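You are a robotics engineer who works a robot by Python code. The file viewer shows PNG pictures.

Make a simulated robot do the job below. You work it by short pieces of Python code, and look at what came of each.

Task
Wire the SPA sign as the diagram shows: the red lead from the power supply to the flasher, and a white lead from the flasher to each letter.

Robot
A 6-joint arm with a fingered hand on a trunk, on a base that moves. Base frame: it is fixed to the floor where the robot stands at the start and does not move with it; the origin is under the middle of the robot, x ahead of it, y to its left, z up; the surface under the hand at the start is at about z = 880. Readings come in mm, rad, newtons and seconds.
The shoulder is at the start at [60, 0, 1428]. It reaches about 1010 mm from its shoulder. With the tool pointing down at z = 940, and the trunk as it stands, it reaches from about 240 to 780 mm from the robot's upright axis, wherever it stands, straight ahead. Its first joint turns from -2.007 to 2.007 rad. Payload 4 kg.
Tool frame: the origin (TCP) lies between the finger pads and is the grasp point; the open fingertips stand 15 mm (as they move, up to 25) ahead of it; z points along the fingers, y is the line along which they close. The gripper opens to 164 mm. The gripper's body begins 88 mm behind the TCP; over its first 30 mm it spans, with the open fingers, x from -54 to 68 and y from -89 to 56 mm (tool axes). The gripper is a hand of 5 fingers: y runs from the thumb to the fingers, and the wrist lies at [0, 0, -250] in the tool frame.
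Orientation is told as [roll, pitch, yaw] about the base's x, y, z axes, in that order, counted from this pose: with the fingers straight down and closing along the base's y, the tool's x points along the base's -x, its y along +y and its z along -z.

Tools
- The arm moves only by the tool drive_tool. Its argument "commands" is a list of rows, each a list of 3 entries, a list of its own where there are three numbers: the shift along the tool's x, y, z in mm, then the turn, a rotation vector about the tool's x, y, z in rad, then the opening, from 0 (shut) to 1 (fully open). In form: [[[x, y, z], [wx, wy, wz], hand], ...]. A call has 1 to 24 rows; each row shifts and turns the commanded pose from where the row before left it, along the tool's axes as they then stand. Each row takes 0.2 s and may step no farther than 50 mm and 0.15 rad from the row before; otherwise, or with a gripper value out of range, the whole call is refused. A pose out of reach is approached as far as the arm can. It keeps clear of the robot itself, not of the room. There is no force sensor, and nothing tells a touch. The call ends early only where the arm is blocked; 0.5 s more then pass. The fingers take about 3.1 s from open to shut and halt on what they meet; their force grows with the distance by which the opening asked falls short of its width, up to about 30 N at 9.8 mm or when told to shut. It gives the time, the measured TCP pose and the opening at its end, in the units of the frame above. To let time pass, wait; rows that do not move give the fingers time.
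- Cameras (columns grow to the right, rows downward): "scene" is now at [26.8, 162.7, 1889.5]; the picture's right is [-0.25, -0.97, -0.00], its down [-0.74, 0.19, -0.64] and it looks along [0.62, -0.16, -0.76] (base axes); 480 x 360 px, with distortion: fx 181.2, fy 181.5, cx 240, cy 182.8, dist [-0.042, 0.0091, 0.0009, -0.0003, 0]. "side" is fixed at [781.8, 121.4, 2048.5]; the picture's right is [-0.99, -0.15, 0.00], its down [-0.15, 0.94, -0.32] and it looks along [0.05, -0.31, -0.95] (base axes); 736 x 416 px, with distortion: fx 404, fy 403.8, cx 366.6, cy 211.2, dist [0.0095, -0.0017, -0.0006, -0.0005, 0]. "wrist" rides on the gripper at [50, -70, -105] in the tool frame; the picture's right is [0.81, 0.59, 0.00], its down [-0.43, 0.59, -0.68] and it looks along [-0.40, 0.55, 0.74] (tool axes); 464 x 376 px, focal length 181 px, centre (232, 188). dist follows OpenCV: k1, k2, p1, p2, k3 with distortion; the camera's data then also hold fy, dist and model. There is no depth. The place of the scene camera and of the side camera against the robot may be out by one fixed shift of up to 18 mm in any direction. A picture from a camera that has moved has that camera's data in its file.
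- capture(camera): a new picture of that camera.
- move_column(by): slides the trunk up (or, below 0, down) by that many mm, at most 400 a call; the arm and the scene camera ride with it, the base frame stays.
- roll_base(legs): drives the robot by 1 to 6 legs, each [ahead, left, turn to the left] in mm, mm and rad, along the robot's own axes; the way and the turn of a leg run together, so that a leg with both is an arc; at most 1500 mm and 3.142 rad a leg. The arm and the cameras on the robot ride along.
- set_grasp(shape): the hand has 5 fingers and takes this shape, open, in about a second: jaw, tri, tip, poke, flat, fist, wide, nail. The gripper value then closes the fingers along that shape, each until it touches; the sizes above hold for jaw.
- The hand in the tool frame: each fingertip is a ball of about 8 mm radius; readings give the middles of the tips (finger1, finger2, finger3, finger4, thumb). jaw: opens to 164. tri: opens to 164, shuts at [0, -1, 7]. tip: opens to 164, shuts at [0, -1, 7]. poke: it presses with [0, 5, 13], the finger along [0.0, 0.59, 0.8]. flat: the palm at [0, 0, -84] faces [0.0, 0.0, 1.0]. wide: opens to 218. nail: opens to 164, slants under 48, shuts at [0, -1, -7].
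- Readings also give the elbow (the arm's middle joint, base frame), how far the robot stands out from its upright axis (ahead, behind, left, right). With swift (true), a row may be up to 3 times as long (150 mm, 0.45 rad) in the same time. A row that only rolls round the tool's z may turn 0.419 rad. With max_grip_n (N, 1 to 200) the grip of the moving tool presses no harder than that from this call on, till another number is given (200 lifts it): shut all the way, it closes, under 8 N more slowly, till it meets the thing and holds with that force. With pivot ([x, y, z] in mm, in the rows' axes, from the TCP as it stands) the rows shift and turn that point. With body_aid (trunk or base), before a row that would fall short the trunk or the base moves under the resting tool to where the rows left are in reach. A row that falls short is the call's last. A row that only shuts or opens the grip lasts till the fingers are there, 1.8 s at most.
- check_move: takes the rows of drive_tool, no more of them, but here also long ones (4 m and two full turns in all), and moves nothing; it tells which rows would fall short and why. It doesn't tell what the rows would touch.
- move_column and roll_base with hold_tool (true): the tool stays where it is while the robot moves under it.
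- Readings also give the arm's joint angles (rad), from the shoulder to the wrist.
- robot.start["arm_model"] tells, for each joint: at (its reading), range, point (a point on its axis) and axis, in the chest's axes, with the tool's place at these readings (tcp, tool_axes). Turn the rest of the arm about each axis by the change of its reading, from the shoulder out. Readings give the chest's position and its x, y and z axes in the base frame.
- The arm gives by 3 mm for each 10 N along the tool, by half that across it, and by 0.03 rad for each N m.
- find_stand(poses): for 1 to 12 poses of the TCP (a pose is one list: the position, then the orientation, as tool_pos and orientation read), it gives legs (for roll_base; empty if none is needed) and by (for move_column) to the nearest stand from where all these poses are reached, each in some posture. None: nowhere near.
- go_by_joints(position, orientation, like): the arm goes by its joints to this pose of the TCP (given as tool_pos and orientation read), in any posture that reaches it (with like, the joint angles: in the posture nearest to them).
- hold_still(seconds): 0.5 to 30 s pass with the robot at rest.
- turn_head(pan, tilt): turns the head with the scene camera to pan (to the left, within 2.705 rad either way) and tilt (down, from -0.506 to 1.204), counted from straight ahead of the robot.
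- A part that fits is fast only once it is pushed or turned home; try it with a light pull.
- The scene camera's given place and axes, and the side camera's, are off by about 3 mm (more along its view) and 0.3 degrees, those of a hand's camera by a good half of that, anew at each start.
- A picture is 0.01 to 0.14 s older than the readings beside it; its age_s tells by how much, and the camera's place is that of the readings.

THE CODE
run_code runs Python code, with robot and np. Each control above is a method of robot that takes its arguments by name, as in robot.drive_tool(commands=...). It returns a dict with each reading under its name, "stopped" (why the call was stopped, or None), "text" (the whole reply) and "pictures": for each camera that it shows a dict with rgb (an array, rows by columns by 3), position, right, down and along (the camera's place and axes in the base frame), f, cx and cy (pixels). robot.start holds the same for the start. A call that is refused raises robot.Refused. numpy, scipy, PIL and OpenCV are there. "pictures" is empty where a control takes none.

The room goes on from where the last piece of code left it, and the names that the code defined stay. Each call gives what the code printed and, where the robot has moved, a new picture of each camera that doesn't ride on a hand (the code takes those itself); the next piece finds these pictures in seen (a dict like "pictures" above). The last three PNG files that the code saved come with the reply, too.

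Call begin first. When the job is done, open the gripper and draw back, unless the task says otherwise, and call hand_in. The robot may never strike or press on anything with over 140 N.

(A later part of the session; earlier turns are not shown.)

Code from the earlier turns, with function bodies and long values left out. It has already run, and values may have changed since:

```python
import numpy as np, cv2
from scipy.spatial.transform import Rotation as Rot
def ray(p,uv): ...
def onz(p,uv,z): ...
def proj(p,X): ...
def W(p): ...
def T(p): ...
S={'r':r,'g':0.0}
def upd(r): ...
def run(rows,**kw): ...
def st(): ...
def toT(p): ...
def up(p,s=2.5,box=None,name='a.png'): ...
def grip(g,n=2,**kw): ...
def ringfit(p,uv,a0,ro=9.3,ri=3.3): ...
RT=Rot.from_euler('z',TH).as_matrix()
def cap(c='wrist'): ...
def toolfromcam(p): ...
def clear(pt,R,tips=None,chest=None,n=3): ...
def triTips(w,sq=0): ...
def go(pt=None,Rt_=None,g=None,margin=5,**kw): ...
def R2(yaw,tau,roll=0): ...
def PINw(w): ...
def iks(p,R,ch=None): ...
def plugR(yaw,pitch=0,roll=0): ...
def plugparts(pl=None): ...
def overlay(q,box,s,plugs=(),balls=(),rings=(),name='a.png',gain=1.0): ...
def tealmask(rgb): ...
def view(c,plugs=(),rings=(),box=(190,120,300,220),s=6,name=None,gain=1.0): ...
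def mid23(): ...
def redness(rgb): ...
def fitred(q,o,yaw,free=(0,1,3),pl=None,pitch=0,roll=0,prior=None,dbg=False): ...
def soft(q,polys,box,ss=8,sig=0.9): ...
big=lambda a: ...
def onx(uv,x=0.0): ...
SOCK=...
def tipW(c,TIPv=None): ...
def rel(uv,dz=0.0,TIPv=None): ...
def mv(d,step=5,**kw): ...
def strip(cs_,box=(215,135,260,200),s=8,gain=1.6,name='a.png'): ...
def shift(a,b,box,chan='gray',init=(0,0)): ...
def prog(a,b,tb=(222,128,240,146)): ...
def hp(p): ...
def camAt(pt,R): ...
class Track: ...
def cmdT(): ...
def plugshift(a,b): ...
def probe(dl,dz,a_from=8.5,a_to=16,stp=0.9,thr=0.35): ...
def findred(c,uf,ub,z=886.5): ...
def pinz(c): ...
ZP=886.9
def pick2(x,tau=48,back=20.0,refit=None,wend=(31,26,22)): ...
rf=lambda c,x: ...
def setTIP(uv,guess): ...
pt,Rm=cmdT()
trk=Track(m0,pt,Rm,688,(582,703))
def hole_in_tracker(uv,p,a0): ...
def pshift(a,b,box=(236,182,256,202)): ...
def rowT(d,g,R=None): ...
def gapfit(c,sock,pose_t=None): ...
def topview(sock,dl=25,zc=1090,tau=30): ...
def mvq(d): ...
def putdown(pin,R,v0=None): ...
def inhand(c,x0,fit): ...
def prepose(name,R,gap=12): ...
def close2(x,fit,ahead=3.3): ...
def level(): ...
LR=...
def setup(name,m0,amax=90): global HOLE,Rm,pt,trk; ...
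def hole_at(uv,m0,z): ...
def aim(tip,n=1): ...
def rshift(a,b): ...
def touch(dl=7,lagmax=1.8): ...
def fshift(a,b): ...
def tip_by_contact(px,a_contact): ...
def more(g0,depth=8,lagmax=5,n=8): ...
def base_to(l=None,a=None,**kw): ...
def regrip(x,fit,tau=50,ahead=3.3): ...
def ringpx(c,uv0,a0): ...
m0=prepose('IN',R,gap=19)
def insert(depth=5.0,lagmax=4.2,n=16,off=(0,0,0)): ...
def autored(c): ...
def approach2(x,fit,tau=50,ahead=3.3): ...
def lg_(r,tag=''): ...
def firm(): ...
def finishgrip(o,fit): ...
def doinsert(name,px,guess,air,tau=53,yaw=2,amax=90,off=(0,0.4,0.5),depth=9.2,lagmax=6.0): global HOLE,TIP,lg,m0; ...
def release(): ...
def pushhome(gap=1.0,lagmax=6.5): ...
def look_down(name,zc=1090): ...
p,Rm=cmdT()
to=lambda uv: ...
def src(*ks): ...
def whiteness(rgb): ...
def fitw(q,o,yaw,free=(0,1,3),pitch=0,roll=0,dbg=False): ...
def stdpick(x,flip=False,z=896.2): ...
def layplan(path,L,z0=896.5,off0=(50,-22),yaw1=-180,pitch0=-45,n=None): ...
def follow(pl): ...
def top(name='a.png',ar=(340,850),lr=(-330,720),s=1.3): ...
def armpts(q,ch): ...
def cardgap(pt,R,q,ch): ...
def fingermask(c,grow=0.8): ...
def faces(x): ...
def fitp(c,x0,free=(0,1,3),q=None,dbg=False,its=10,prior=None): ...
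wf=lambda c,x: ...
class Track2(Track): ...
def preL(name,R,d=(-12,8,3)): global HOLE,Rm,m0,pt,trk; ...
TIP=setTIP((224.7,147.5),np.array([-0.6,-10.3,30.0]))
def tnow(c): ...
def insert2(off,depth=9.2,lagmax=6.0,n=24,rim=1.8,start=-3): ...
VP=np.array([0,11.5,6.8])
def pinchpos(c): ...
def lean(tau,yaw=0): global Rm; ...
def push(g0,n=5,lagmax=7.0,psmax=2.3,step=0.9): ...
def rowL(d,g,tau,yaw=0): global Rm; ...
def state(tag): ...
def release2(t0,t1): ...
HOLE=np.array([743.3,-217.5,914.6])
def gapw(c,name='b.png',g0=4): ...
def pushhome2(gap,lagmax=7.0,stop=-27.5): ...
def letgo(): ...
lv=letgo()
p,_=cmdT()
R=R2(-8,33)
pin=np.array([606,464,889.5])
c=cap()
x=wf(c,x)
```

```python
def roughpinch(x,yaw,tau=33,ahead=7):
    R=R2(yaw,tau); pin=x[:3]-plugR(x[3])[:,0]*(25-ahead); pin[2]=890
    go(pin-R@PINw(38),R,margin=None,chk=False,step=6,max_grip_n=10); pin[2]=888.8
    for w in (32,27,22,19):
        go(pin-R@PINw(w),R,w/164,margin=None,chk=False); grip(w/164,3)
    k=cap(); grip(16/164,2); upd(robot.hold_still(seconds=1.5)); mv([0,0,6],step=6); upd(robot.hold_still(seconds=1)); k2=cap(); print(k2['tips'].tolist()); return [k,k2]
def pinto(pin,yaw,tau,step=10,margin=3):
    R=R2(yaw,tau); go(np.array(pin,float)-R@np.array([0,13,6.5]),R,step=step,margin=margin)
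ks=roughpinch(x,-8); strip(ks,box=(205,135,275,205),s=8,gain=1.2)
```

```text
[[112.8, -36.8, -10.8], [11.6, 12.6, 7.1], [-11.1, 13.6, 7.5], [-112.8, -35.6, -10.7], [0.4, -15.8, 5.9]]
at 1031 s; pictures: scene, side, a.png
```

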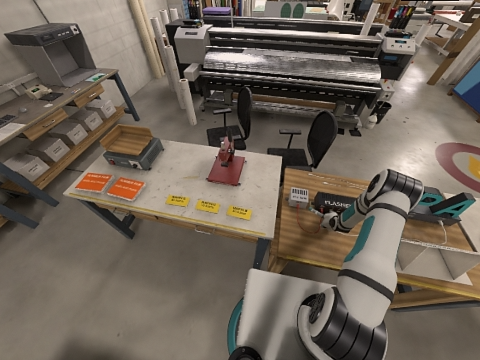

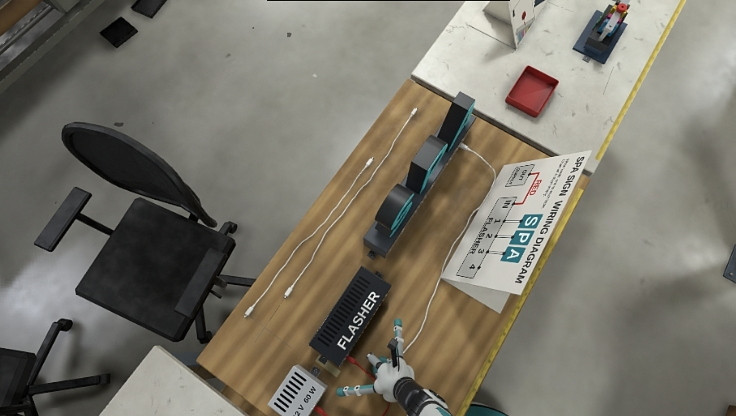

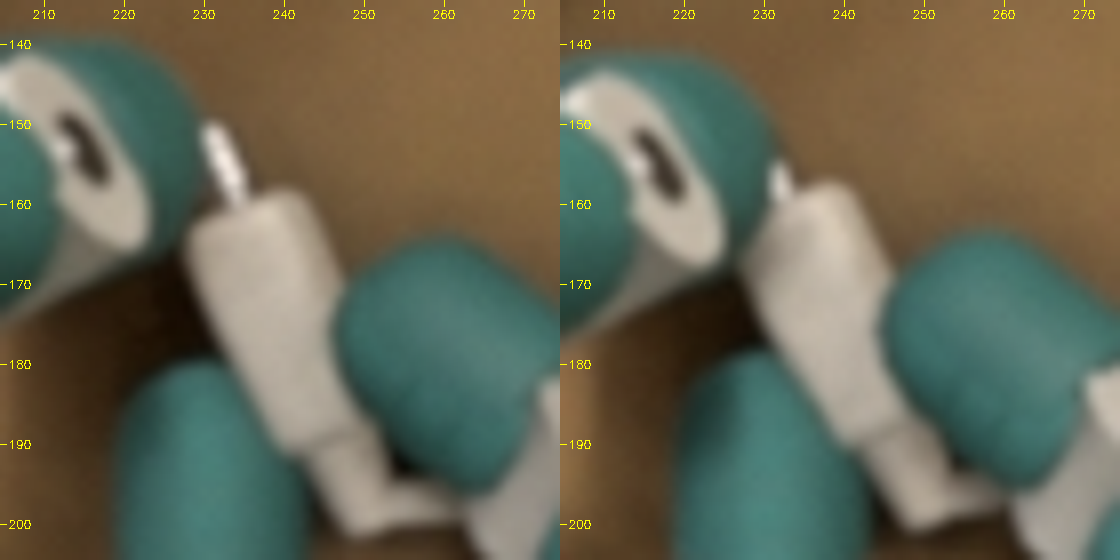

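```python
pinto([590,450,905],5,33); pinto([520,400,905],35,33); pinto([500,345,905],25,33); pinto([560,325,902],15,33); pinto([612,322,898],15,35)
c=cap(); sd=top(ar=(400,800),lr=(50,600),s=2.2); strip([c],box=(190,130,320,260),s=6,gain=1.2,name='b.png'); st()
```

```text
t 1039.4 TCP(table) [618.4 324.  911.5] rpy(table,deg) [-34.8   0.3 105.1] w 16.5 q [0.731, 1.358, 0.0, 1.34, 1.442, 0.497, 0.826]
at 1040 s; pictures: scene, side, a.png, b.png
```

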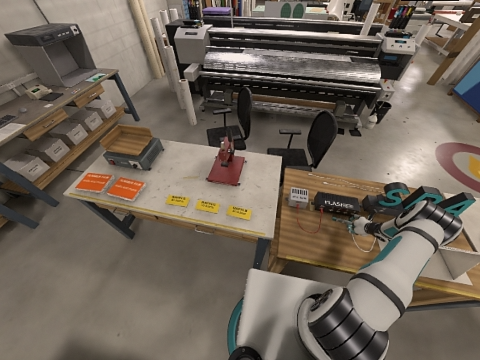

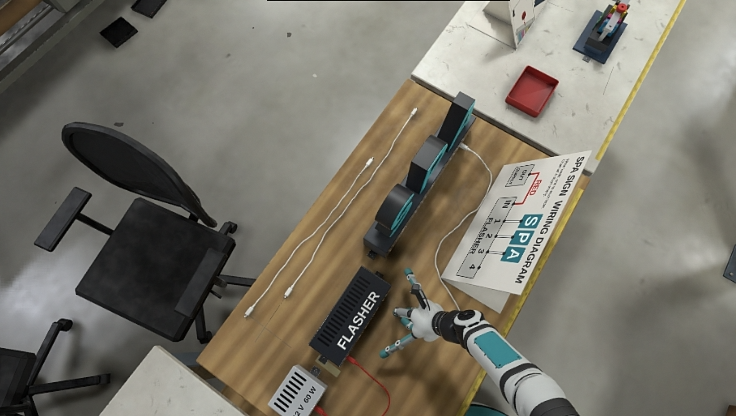

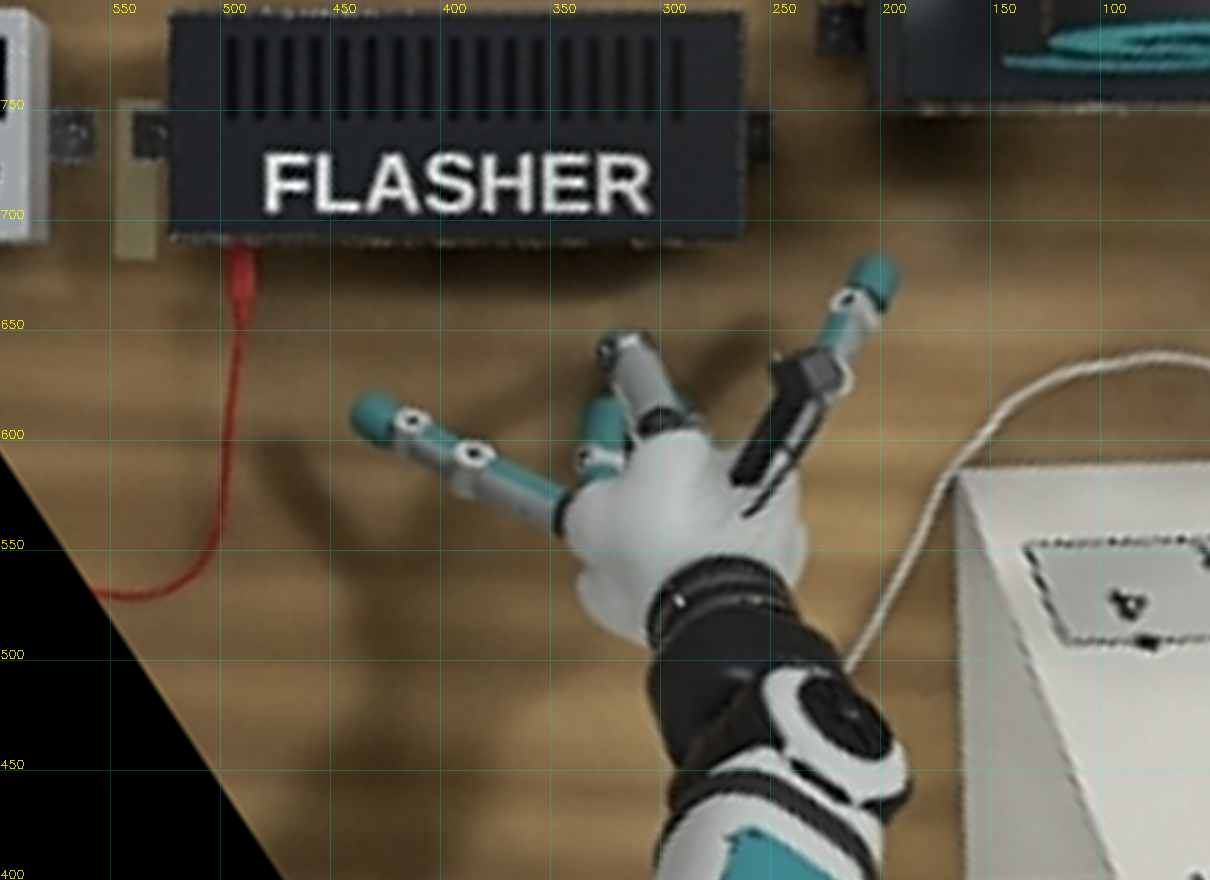

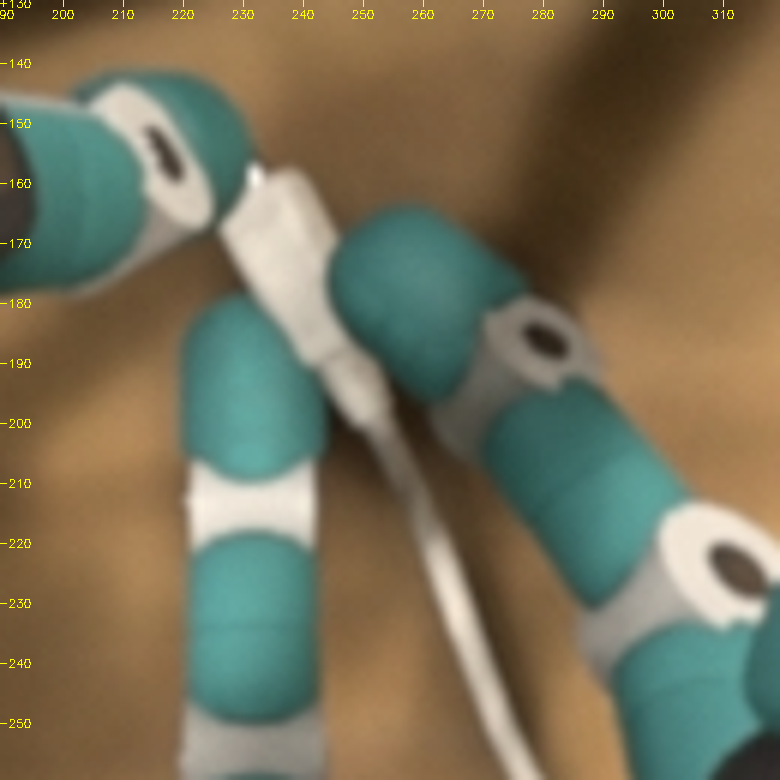

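```python
def findw(c,pin,yaw):
    x0=np.array([pin[0],pin[1],ZP])+plugR(yaw)[:,0]*18
    x=fitw(toT(c),x0,yaw)[0]; x=wf(c,x); print('plug',x.round(1)); return x
putdown([612,322],R2(10,33)); c=cap(); x=findw(c,[612,322],10); view(c,[(x[:3],plugR(*x[3:]))],box=(190,120,300,230),s=7,gain=1.2,name='b.png')
base_to(l=560,a=0,hold_tool=True)
R=R2(x[3],50); pin=x[:3]-plugR(x[3])[:,0]*21.7; pin[2]=889; print(clear(pin-R@PINw(32),R,triTips(32)),iks(pin-R@PINw(32),R)[0])
k_tab,o=approach2(x,wf,tau=50); print(np.round(o['x'],1),k_tab['tips'].tolist())
view(k_tab,[(o['x'][:3],plugR(*o['x'][3:]))],box=(205,135,275,205),s=10,gain=1.2,name='a.png');
```

```text
plug [627.1 331.7 886.9   0.1   0.    0. ]
chest(table) [   0.8  558.9 1428.7] heading 0.6
t 1048.1 TCP(table) [627.3 324.3 928.4] rpy(table,deg) [-32.9   0.2 100.2] w 37.5 q [0.55, 1.22, 0.0, 1.616, 1.955, 0.393, 0.529]
[(-0.1, 'table', 'f2tip'), (44.5, 'flasher', 'Ttip'), (71.1, 'card', 'f1tip')] (0.33, array([0.574, 1.35 , 0.   , 1.701, 2.531, 0.799, 0.068]))
corr [-2.3  1.4  0. ]
corr [-3.4 -2.   0. ]
tip [21.1  1.2 27. ] rear [-1.  18.8  6.4] pinch ahead of rear 2.5 tip px [254.2 146.1]
[619.6 319.6 886.9 -24.8   0.    0. ] [[111.8, -35.5, -10.4], [10.8, 13.9, 6.3], [-11.3, 15.4, 6.1], [-112.1, -36.1, -9.8], [0.6, -19.5, 6.8]]
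at 1058 s; pictures: scene, side, b.png, a.png
```

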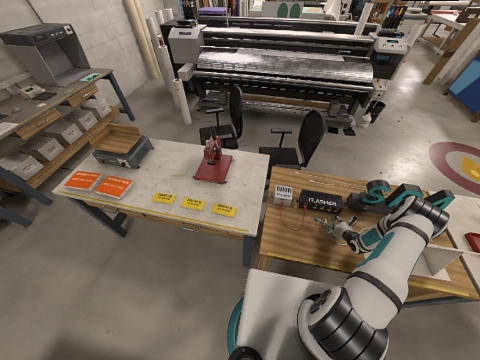

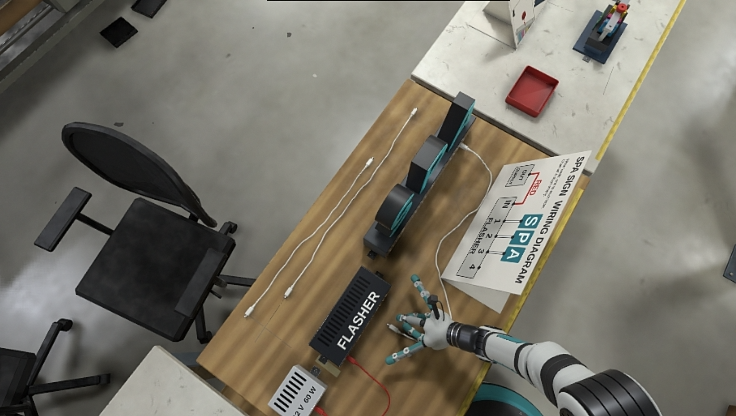

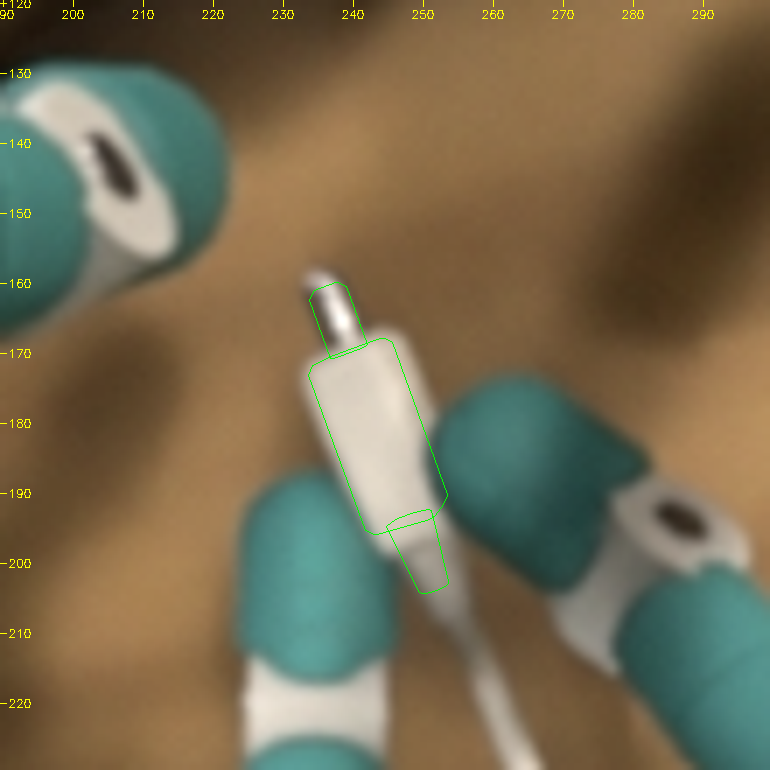

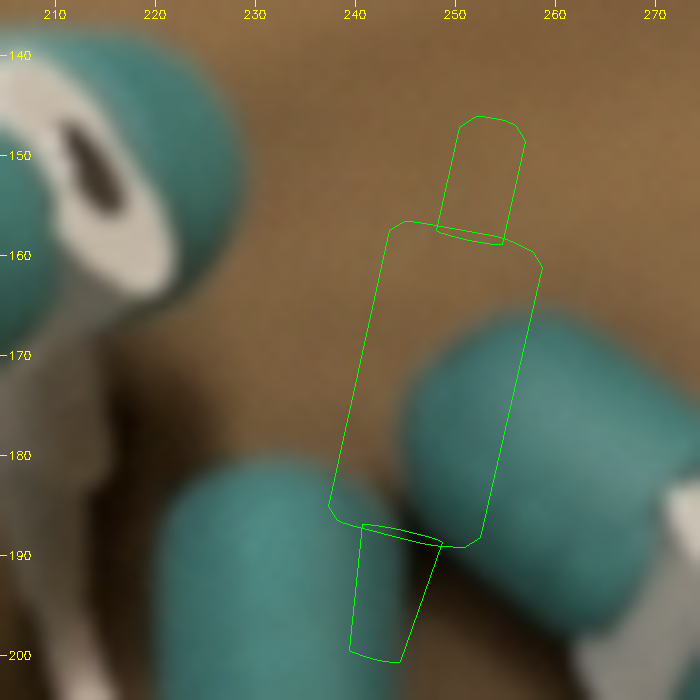

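```python
def putdown(pin,R):
    tips=np.array(S['r']['fingertips']); v=(tips[1]+tips[2])/2
    go(np.array([pin[0],pin[1],893.])-R@v,R,step=8,margin=None); go(np.array([pin[0],pin[1],890.])-R@v,R,margin=None)
    grip(8/164,2,max_grip_n=1); upd(robot.hold_still(seconds=0.6)); f=np.array(S['r']['fingertips']); print('relaxed sep',f[1,0]-f[2,0])
    go(np.array([pin[0],pin[1],891.])-R@PINw(28),R,28/164,margin=None,chk=False,step=3,max_grip_n=10); grip(28/164,2); upd(robot.hold_still(seconds=1.5))
    go(np.array([pin[0],pin[1],891.5])-R@PINw(38),R,38/164,margin=None,chk=False,step=3); grip(38/164,2); upd(robot.hold_still(seconds=1))
    f=np.array(S['r']['fingertips']); print('open sep',f[1,0]-f[2,0]); mv([0,0,20],step=10)
mv([0,0,25],step=10); grip(38/164,3); upd(robot.hold_still(seconds=1)); mv([0,22,0],step=10); c=cap(); print(c['tips'].tolist()); up(c,5,(160,100,320,260),'a.png')
```

```text
[[111.8, -35.5, -10.4], [15.5, 20.9, 6.7], [-14.7, 21.3, 5.8], [-112.1, -36.1, -9.8], [0.0, -27.1, 7.0]]
at 1062 s; pictures: scene, side, a.png
```

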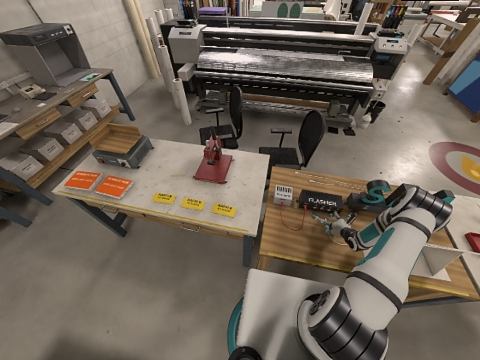

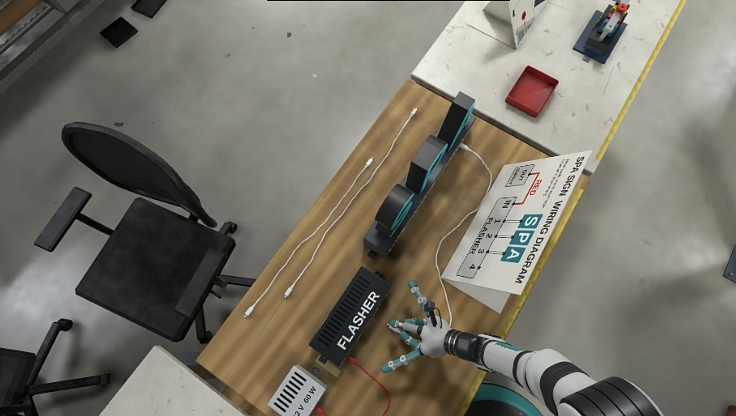

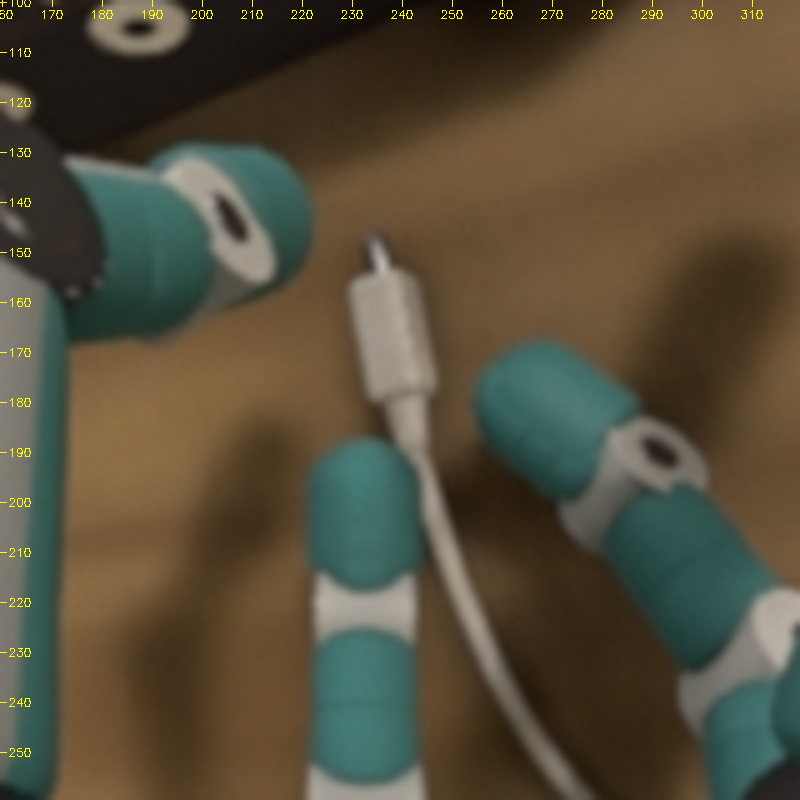

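```python
def wf(c,x):
    x_,im,e=fitp(c,[x[0],x[1],ZP,x[3],0,0],its=12,dbg=True); uv=proj(toT(c),x_[:3]-plugR(x_[3])[:,0]*12+[0,0,4]); px=c['rgb'][int(uv[1]),int(uv[0])].astype(float)
    assert px[2]>0.72*px[0] and px[0]>70 and np.linalg.norm(x_[:2]-x[:2])<7,(x_,px,e)
    return x_
def frompx(c,front,rear):
    X=T(onz(c,np.array([front,rear],float),ZP+2)); d=X[0]-X[1]; x=wf(c,np.array([X[0,0],X[0,1],ZP,np.degrees(np.arctan2(d[1],d[0]))])); print('plug',x.round(1)); return x
x=frompx(c,(236.3,155),(240,179))
R=R2(x[3],50); pin=x[:3]-plugR(x[3])[:,0]*21.7; pin[2]=889; print(clear(pin-R@PINw(32),R,triTips(32)),iks(pin-R@PINw(32),R)[0])
assert iks(pin-R@PINw(32),R)[0][0]>0.05 and iks(pin-R@PINw(32),R)[0][1][4]>0
k_tab,o=approach2(x,wf,tau=50); print(np.round(o['x'],1),k_tab['tips'].tolist())
view(k_tab,[(o['x'][:3],plugR(*o['x'][3:]))],box=(205,135,275,205),s=10,gain=1.2,name='a.png');
```

```text
plug [632.8 366.5 886.9   2.8   0.    0. ]
[(-0.1, 'table', 'f2tip'), (38.8, 'flasher', 'Ttip'), (102.6, 'card', 'f1tip')] (0.31, array([0.519, 1.348, 0.   , 1.722, 2.549, 0.813, 0.053]))
corr [1.7 0.3 0. ]
corr [-0.6 -0.1  0. ]
tip [-1.  -1.7 33.3] rear [ 0.  20.8  6.4] pinch ahead of rear 3.5 tip px [230.4 153.3]
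[634.9 367.5 886.9   0.9   0.    0. ] [[107.8, -34.8, -5.9], [11.7, 15.8, 6.5], [-13.4, 15.5, 7.0], [-112.9, -35.9, -10.9], [0.0, -19.8, 6.3]]
at 1072 s; pictures: scene, side, a.png
```

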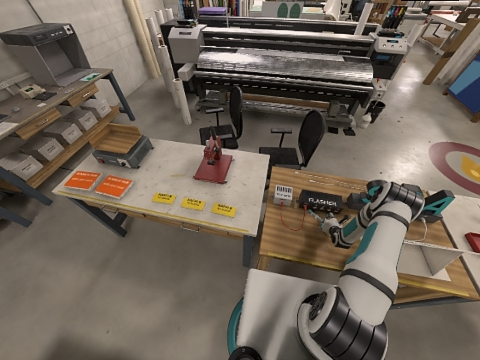

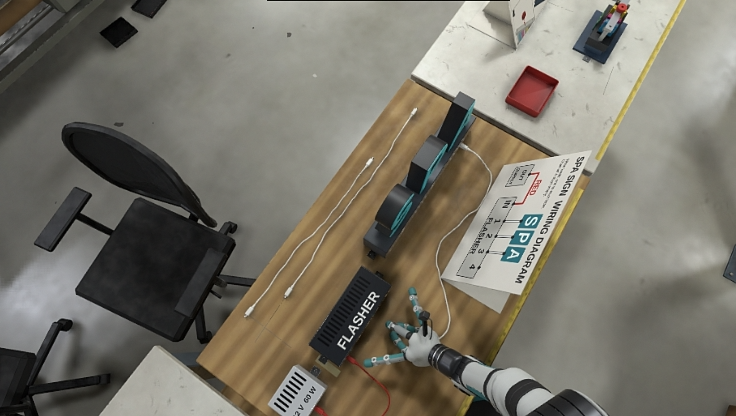

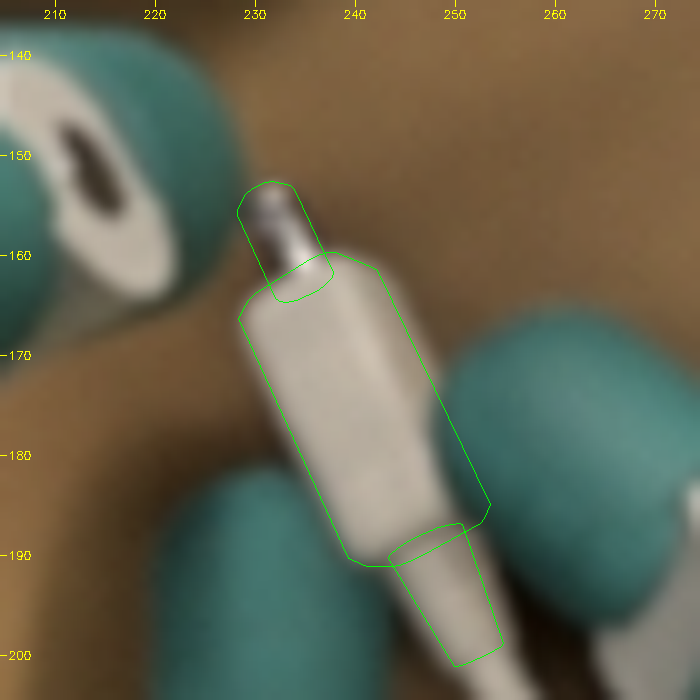

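```python
ls,oo,air=finishgrip(o,wf); print(air['tips'].tolist(), rshift(ls[3],air),shift(ls[3],air,(233,151,244,166)))
```

```text
16 t 1076.3 w 16.1 sep 22.4 pinch y 13.0 z 6.6 T -15.7 f1 112
  13 t 1079.1 w 12.5 sep 22.4 pinch y 11.9 z 7.5 T -14.1 f1 113
  end t 1081.1 w 12.1 sep 22.4 pinch y 12.4 z 6.8 T -14.1 f1 113
[615.  368.1 895.4] [113.1, -36.9, -10.5]
[614.  366.9 894. ] [113.1, -36.9, -10.5]
[614.8 368.9 891.2] [113.1, -36.9, -10.5]
[614.2 367.5 889.8] [113.1, -36.9, -10.5]
tip [ 0.4 -5.8 33. ] rear [ 0.1 16.7  6.2] pinch ahead of rear 3.2 tip px [228.9 149.3]
[[113.1, -36.9, -10.5], [11.2, 10.6, 6.8], [-11.3, 10.5, 6.6], [-111.8, -37.3, -11.3], [-0.7, -14.1, 6.9]] [-0.4  -0.08] [-0.02 -0.33]
at 1086 s; pictures: scene, side, b.png
```

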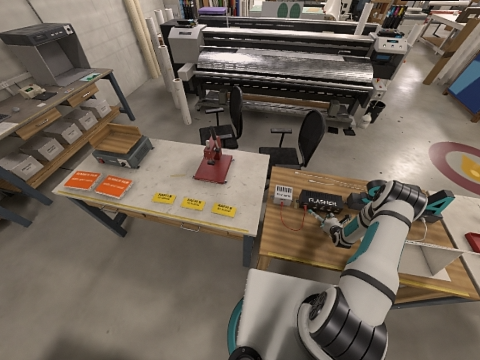

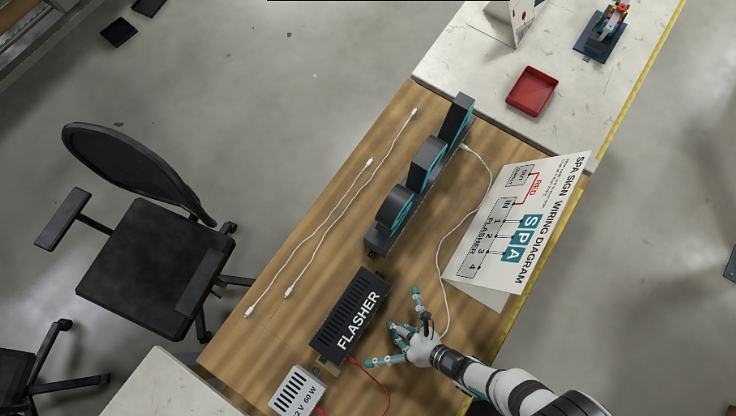

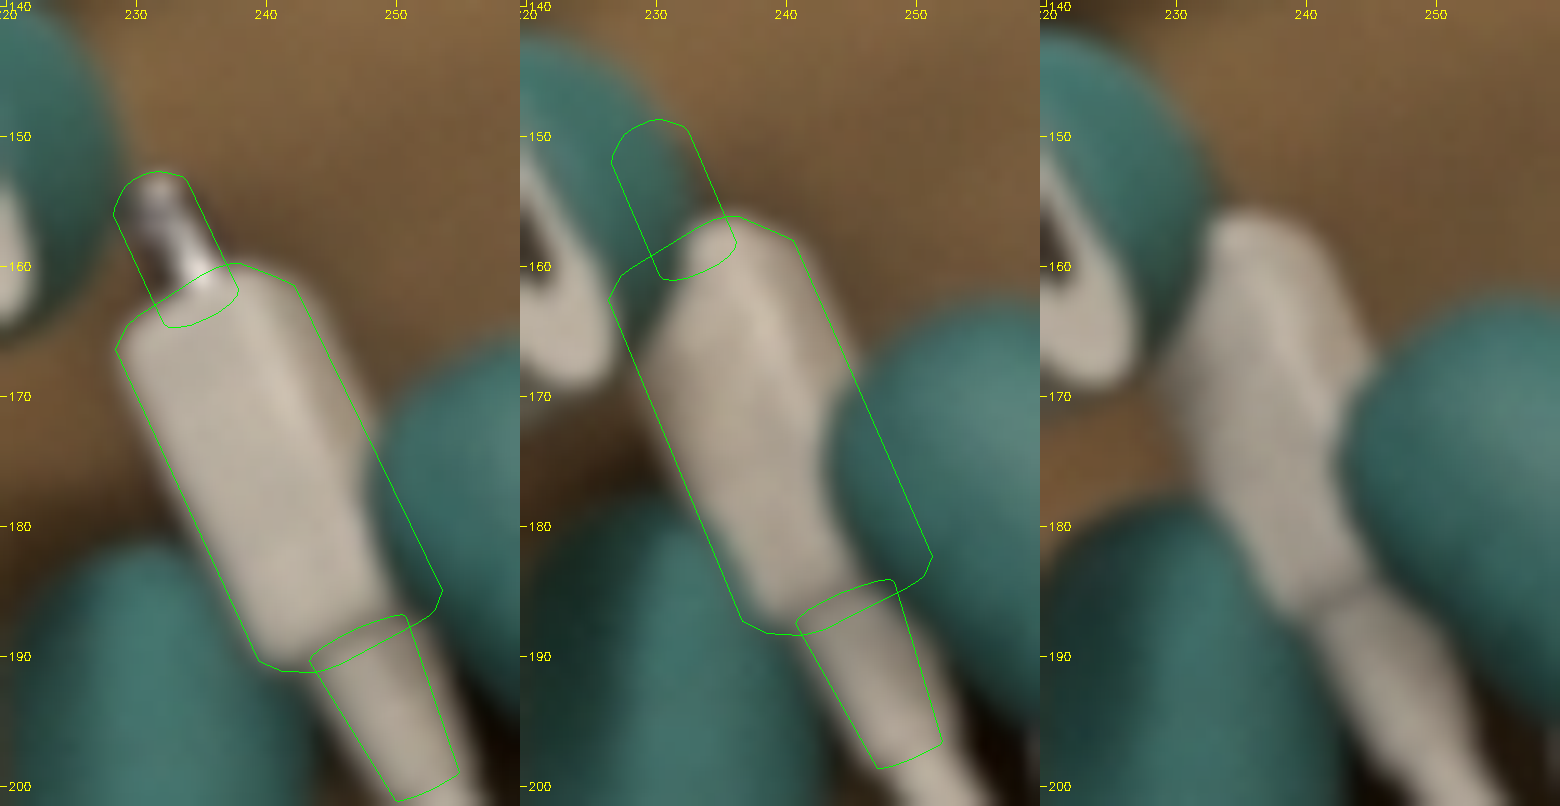

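```python
def preF(name,R,d=(-15,7,2)):
    global trk,pt,Rm,HOLE,m0,HZ,HP
    sk=SOCK[name]; p1=sk+np.array(d,float)-R@TIP; print(clear(sk+[6,0,0]-R@TIP,R),iks(p1,R)[0])
    go(p1+[-18,0,2],R,step=8); go(p1,R,step=5); upd(robot.hold_still(seconds=0.7)); m0=cap(); pt,Rm=cmdT()
    pm=(T(toolfromcam(m0)[0])+T(m0['tp'])+pt)/3; trk=Track(m0,pm,Rm,sk[0],LR[name],90); S['off']=pm-pt
    h,C,rr=ringfit(m0,proj(toT(m0),sk),sk[0]); HZ=hole_at(h,m0,916.6); q=camAt(pm,Rm); dd=ray(q,h); HP=q['position']+dd*((sk[0]-q['position'][0])/dd[0]); HOLE=HZ
    print('ring px',np.round(h,1),rr.round(1),'HOLE at z',np.round(HZ,1),'on plane',np.round(HP,1),'n',len(trk.X),'plug shift',rshift(air,m0),shift(air,m0,(233,151,244,166)),m0['tips'].tolist())
    overlay(dict(q,rgb=m0['rgb']),(130,20,340,210),5,(),(),[HOLE],'a.png',1.5); overlay(dict(q,rgb=m0['rgb']),(205,115,275,205),10,[(pm+Rm@TIP-[10,0,0],plugR(0,1.5))],(),[HOLE],'b.png',1.5)
TIP=setTIP((228.9,149.1),np.array([0.4,-6.0,33.0])); R=R2(0.5,51.5); preF('3',R)
```

```text
[(1.8, 'flasher', 'Ttip'), (30.3, 'table', 'f2'), (67.7, 'signbase', 'f1tip')] (0.26, array([0.493, 1.293, 0.   , 1.732, 2.599, 0.799, 0.077]))
ring px [231.  130.3] [9.7 3.4] HOLE at z [685.7 352.  916.6] on plane [685.6 352.  916.8] n 10471 plug shift [-0.28 -0.13] [ 0.42 -0.84] [[113.1, -36.9, -10.5], [10.7, 10.6, 6.1], [-10.0, 10.4, 5.4], [-111.8, -37.3, -11.3], [-0.7, -14.1, 6.9]]
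at 1089 s; pictures: scene, side, a.png, b.png
```

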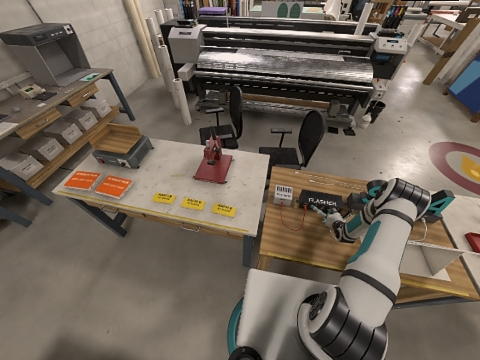

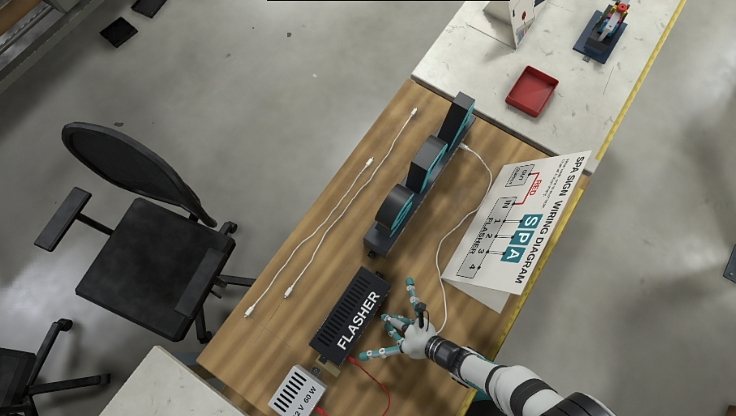

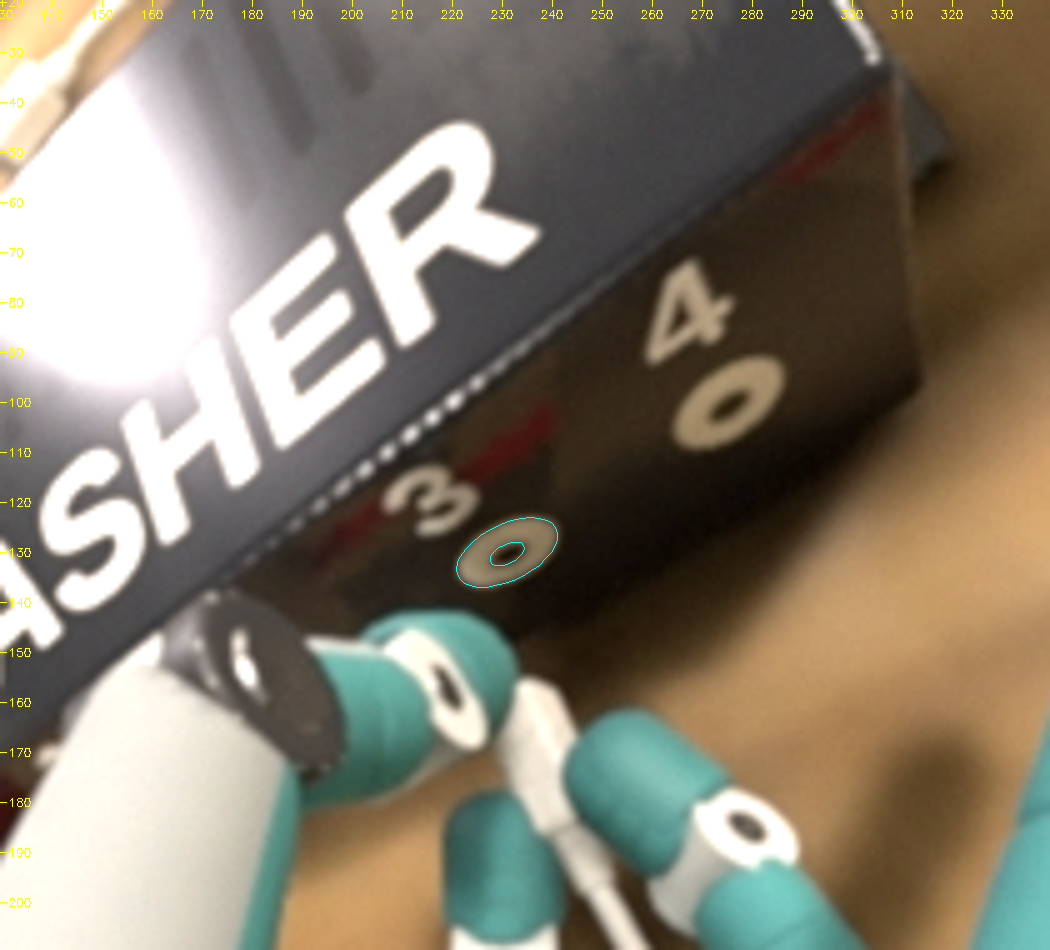

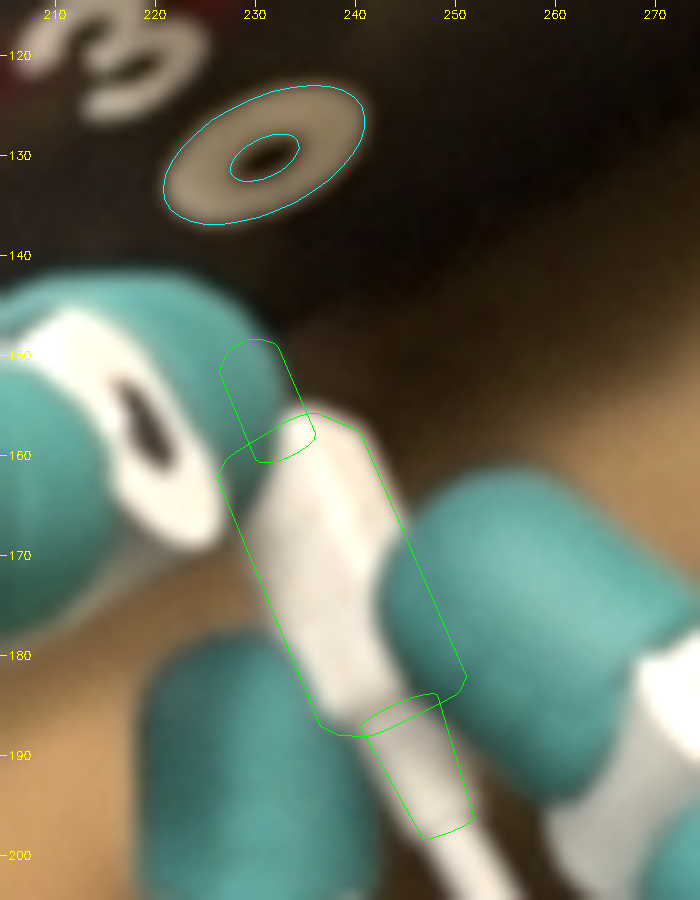

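```python
TIP=setTIP((228.7,148.5),np.array([0.3,-6.6,32.8])); print(TIP)
lg=insert2((0,0,0.0))
strip([lg[0],lg[len(lg)//2]]+lg[-2:],box=(210,128,258,195),s=8,gain=1.4)
```

```text
[ 0.8077208  -6.56222281 32.96524347]
start [-3.05  0.74 -0.52]
[-2.09 -0.33  0.11] lag 0.1 [ 0.01 -0.02] 113.1 [-14.1   6.9]
[-1.01  0.4  -0.24] lag -0.0 [0.13 0.07] 113.1 [-14.1   6.9]
[ 0.66 -0.03 -0.17] lag -0.7 [0.33 0.63] 113.1 [-14.1   6.9]
[ 1.36 -0.17 -0.38] lag -0.4 [0.61 0.7 ] 113.1 [-14.1   6.9]
[ 1.58 -0.2  -0.24] lag 0.4 [0.72 0.63] 113.1 [-14.1   6.9]
[ 2.25 -0.77 -0.67] lag 0.7 [0.72 0.6 ] 113.1 [-14.1   6.9]
[ 3.17 -0.65 -0.87] lag 0.8 [0.77 0.79] 113.1 [-14.1   6.9]
[ 3.8  -0.38 -0.91] lag 1.2 [0.96 0.7 ] 113.1 [-14.1   6.9]
[ 4.11 -0.27 -0.43] lag 1.9 [1.05 0.58] 113.1 [-14.1   6.9]
[ 5.2   0.38 -1.08] lag 1.8 [1.37 0.49] 113.1 [-14.1   6.9]
[ 5.46  0.05 -0.8 ] lag 2.5 [1.19 0.43] 113.1 [-14.1   6.9]
[ 6.18 -0.04 -1.38] lag 2.8 [1.29 0.98] 113.1 [-14.1   6.9]
[ 6.41 -0.   -1.31] lag 3.6 [1.32 1.02] 113.1 [-14.1   6.9]
[ 6.93  0.13 -1.22] lag 4.0 [1.33 1.01] 113.1 [-14.1   6.9]
[ 7.01  0.14 -1.15] lag 5.0 [1.26 0.87] 113.1 [-14.1   6.9]
[ 9.05 -0.23 -1.21] lag 3.9 [1.13 1.18] 113.1 [-13.5   5.6]
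[ 9.61 -0.09 -1.26] lag 4.4 [1.02 0.91] 113.1 [-14.1   6.3]
[ 9.56 -0.1  -1.14] lag 5.4 [1.04 0.91] 113.1 [-12.9   6. ]
[ 9.87 -0.17 -1.29] lag 6.1 [0.99 0.88] 113.1 [-12.9   6. ]
at 1101 s; pictures: scene, side, a.png
```

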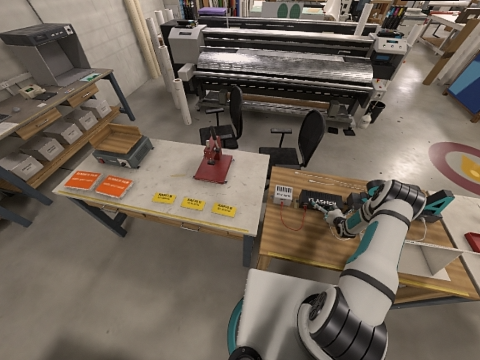

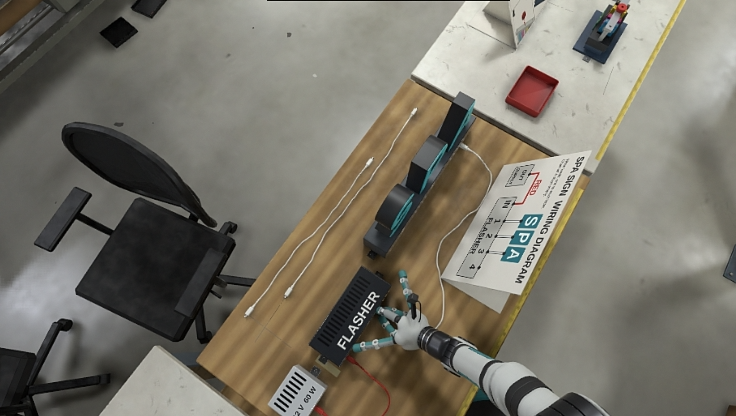

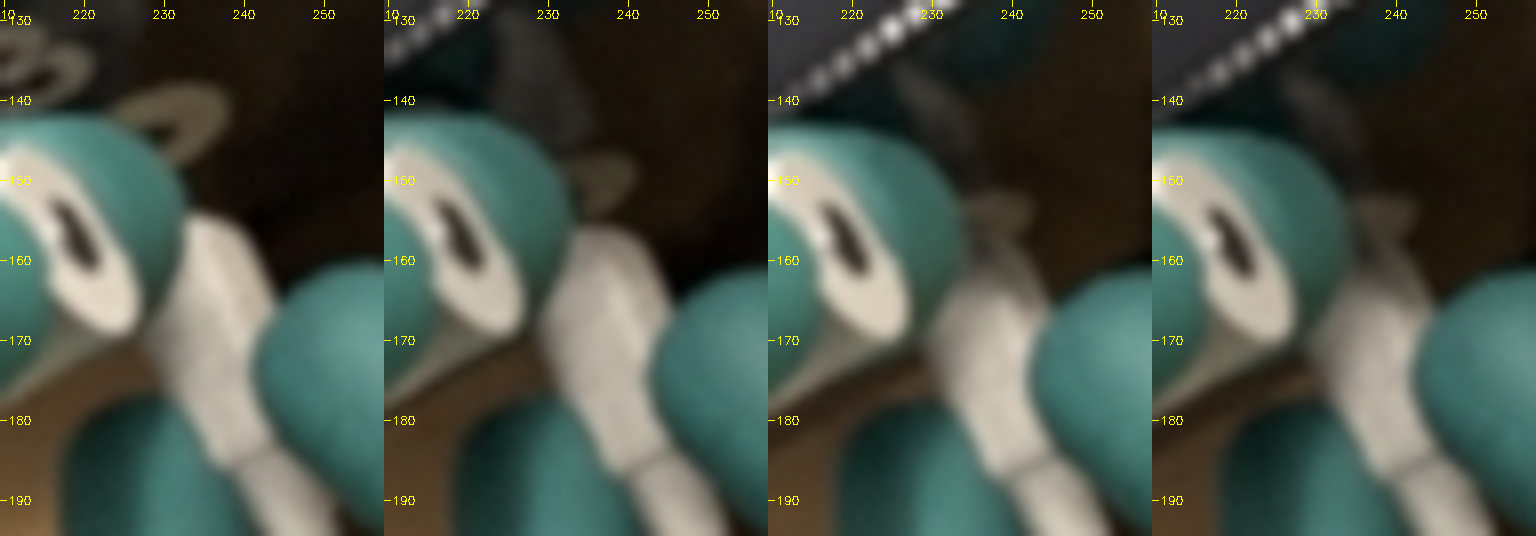

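```python
def rowL(d,g,tau,yaw=None):
    global Rm
    p,Rc=cmdT(); y_=np.degrees(np.arctan2(Rc[1,2],Rc[0,2])) if yaw is None else yaw; Rn=R2(y_,tau); pn=p+Rc@VP-Rn@VP+np.array(d,float)
    row=[(Rc.T@(pn-p)).tolist(),Rot.from_matrix(Rc.T@Rn).as_rotvec().tolist(),float(g)]; S['cp'],S['cR'],S['g']=W(pn),RT@Rn,g; Rm=Rn; trk.R=Rn; return row
rl=release2(51.5,51.5); strip(rl,box=(210,128,262,200),s=7,gain=1.4,name='c.png')
if len(rl)==4:
    xg=gapw(rl[2],g0=1); xg=gapw(rl[3],g0=1)
```

```text
unload pinch [-21.4  -0.    1.2] lag [2.7 0.1 1.2] sep 22.2 y 10.7 T -12.9 f1 113
1N pinch [-20.9   0.3   0.5] lag [ 1.9 -0.1  0.3] sep 22.8 y 12.1 T -12.6 f1 110
NOT RELAXED
at 1103 s; pictures: scene, side, c.png
```

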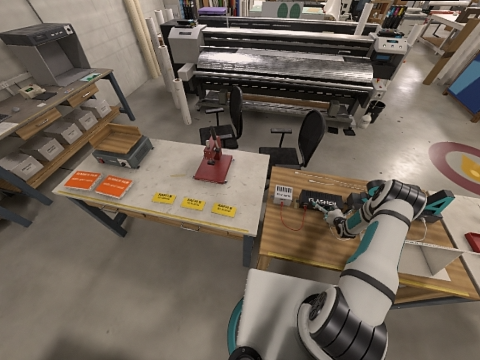

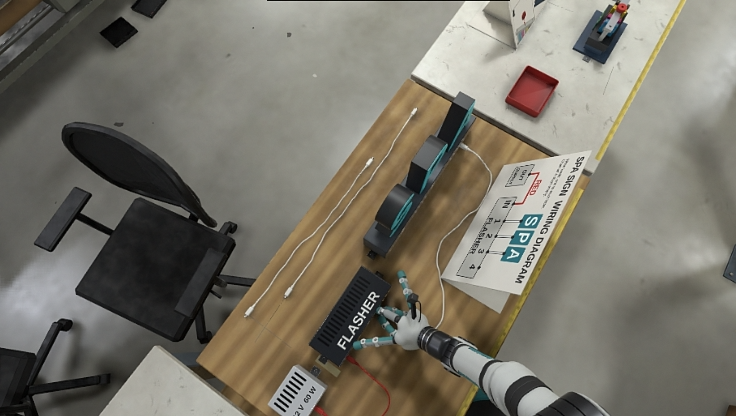

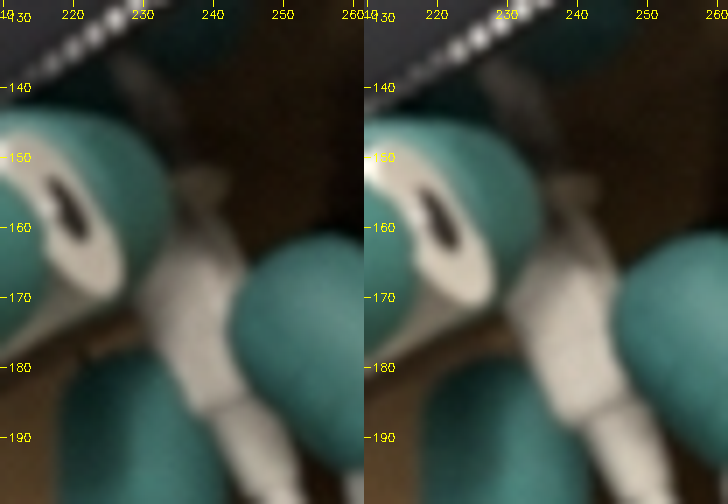

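```python
def open2(t0,t1):
    ts=np.linspace(t0,t1,4); log=[]
    run([rowL([-2,0,4],32/164,ts[1]),rowL([-4,0,3],32/164,ts[2]),rowL([-3,0,1],32/164,ts[3]),rowT([0,0,0],32/164)],max_grip_n=10); upd(robot.hold_still(seconds=1.5)); log.append(state('open'))
    mvq([-2,0,10]); log.append(cap()); return log
def fsep(a,b): return shift(a,b,(243,160,262,185))[0]-shift(a,b,(216,176,236,198))[0]
upd(robot.hold_still(seconds=0.8)); c=state('1N'); print('px wider',fsep(rl[0],c))
assert fsep(rl[0],c)>1.5
rl=[rl[0],c]+open2(51.5,51.5); strip(rl,box=(210,128,262,200),s=7,gain=1.4,name='c.png'); xg=gapw(rl[2],g0=1); xg=gapw(rl[3],g0=1)
```

```text
1N pinch [-20.9   0.3   0.5] lag [ 1.9 -0.1  0.3] sep 22.8 y 12.1 T -12.6 f1 110
px wider 1.5999999999999999
open pinch [-34.    0.3   3.8] lag [0.5 0.7 0.1] sep 28.3 y 19.4 T -23.3 f1 113
front face rel. hole [ 2.3 -0.4  0. ] yaw -1.2
front face rel. hole [ 3. -1.  0.] yaw -3.1
at 1107 s; pictures: scene, side, c.png, b.png
```

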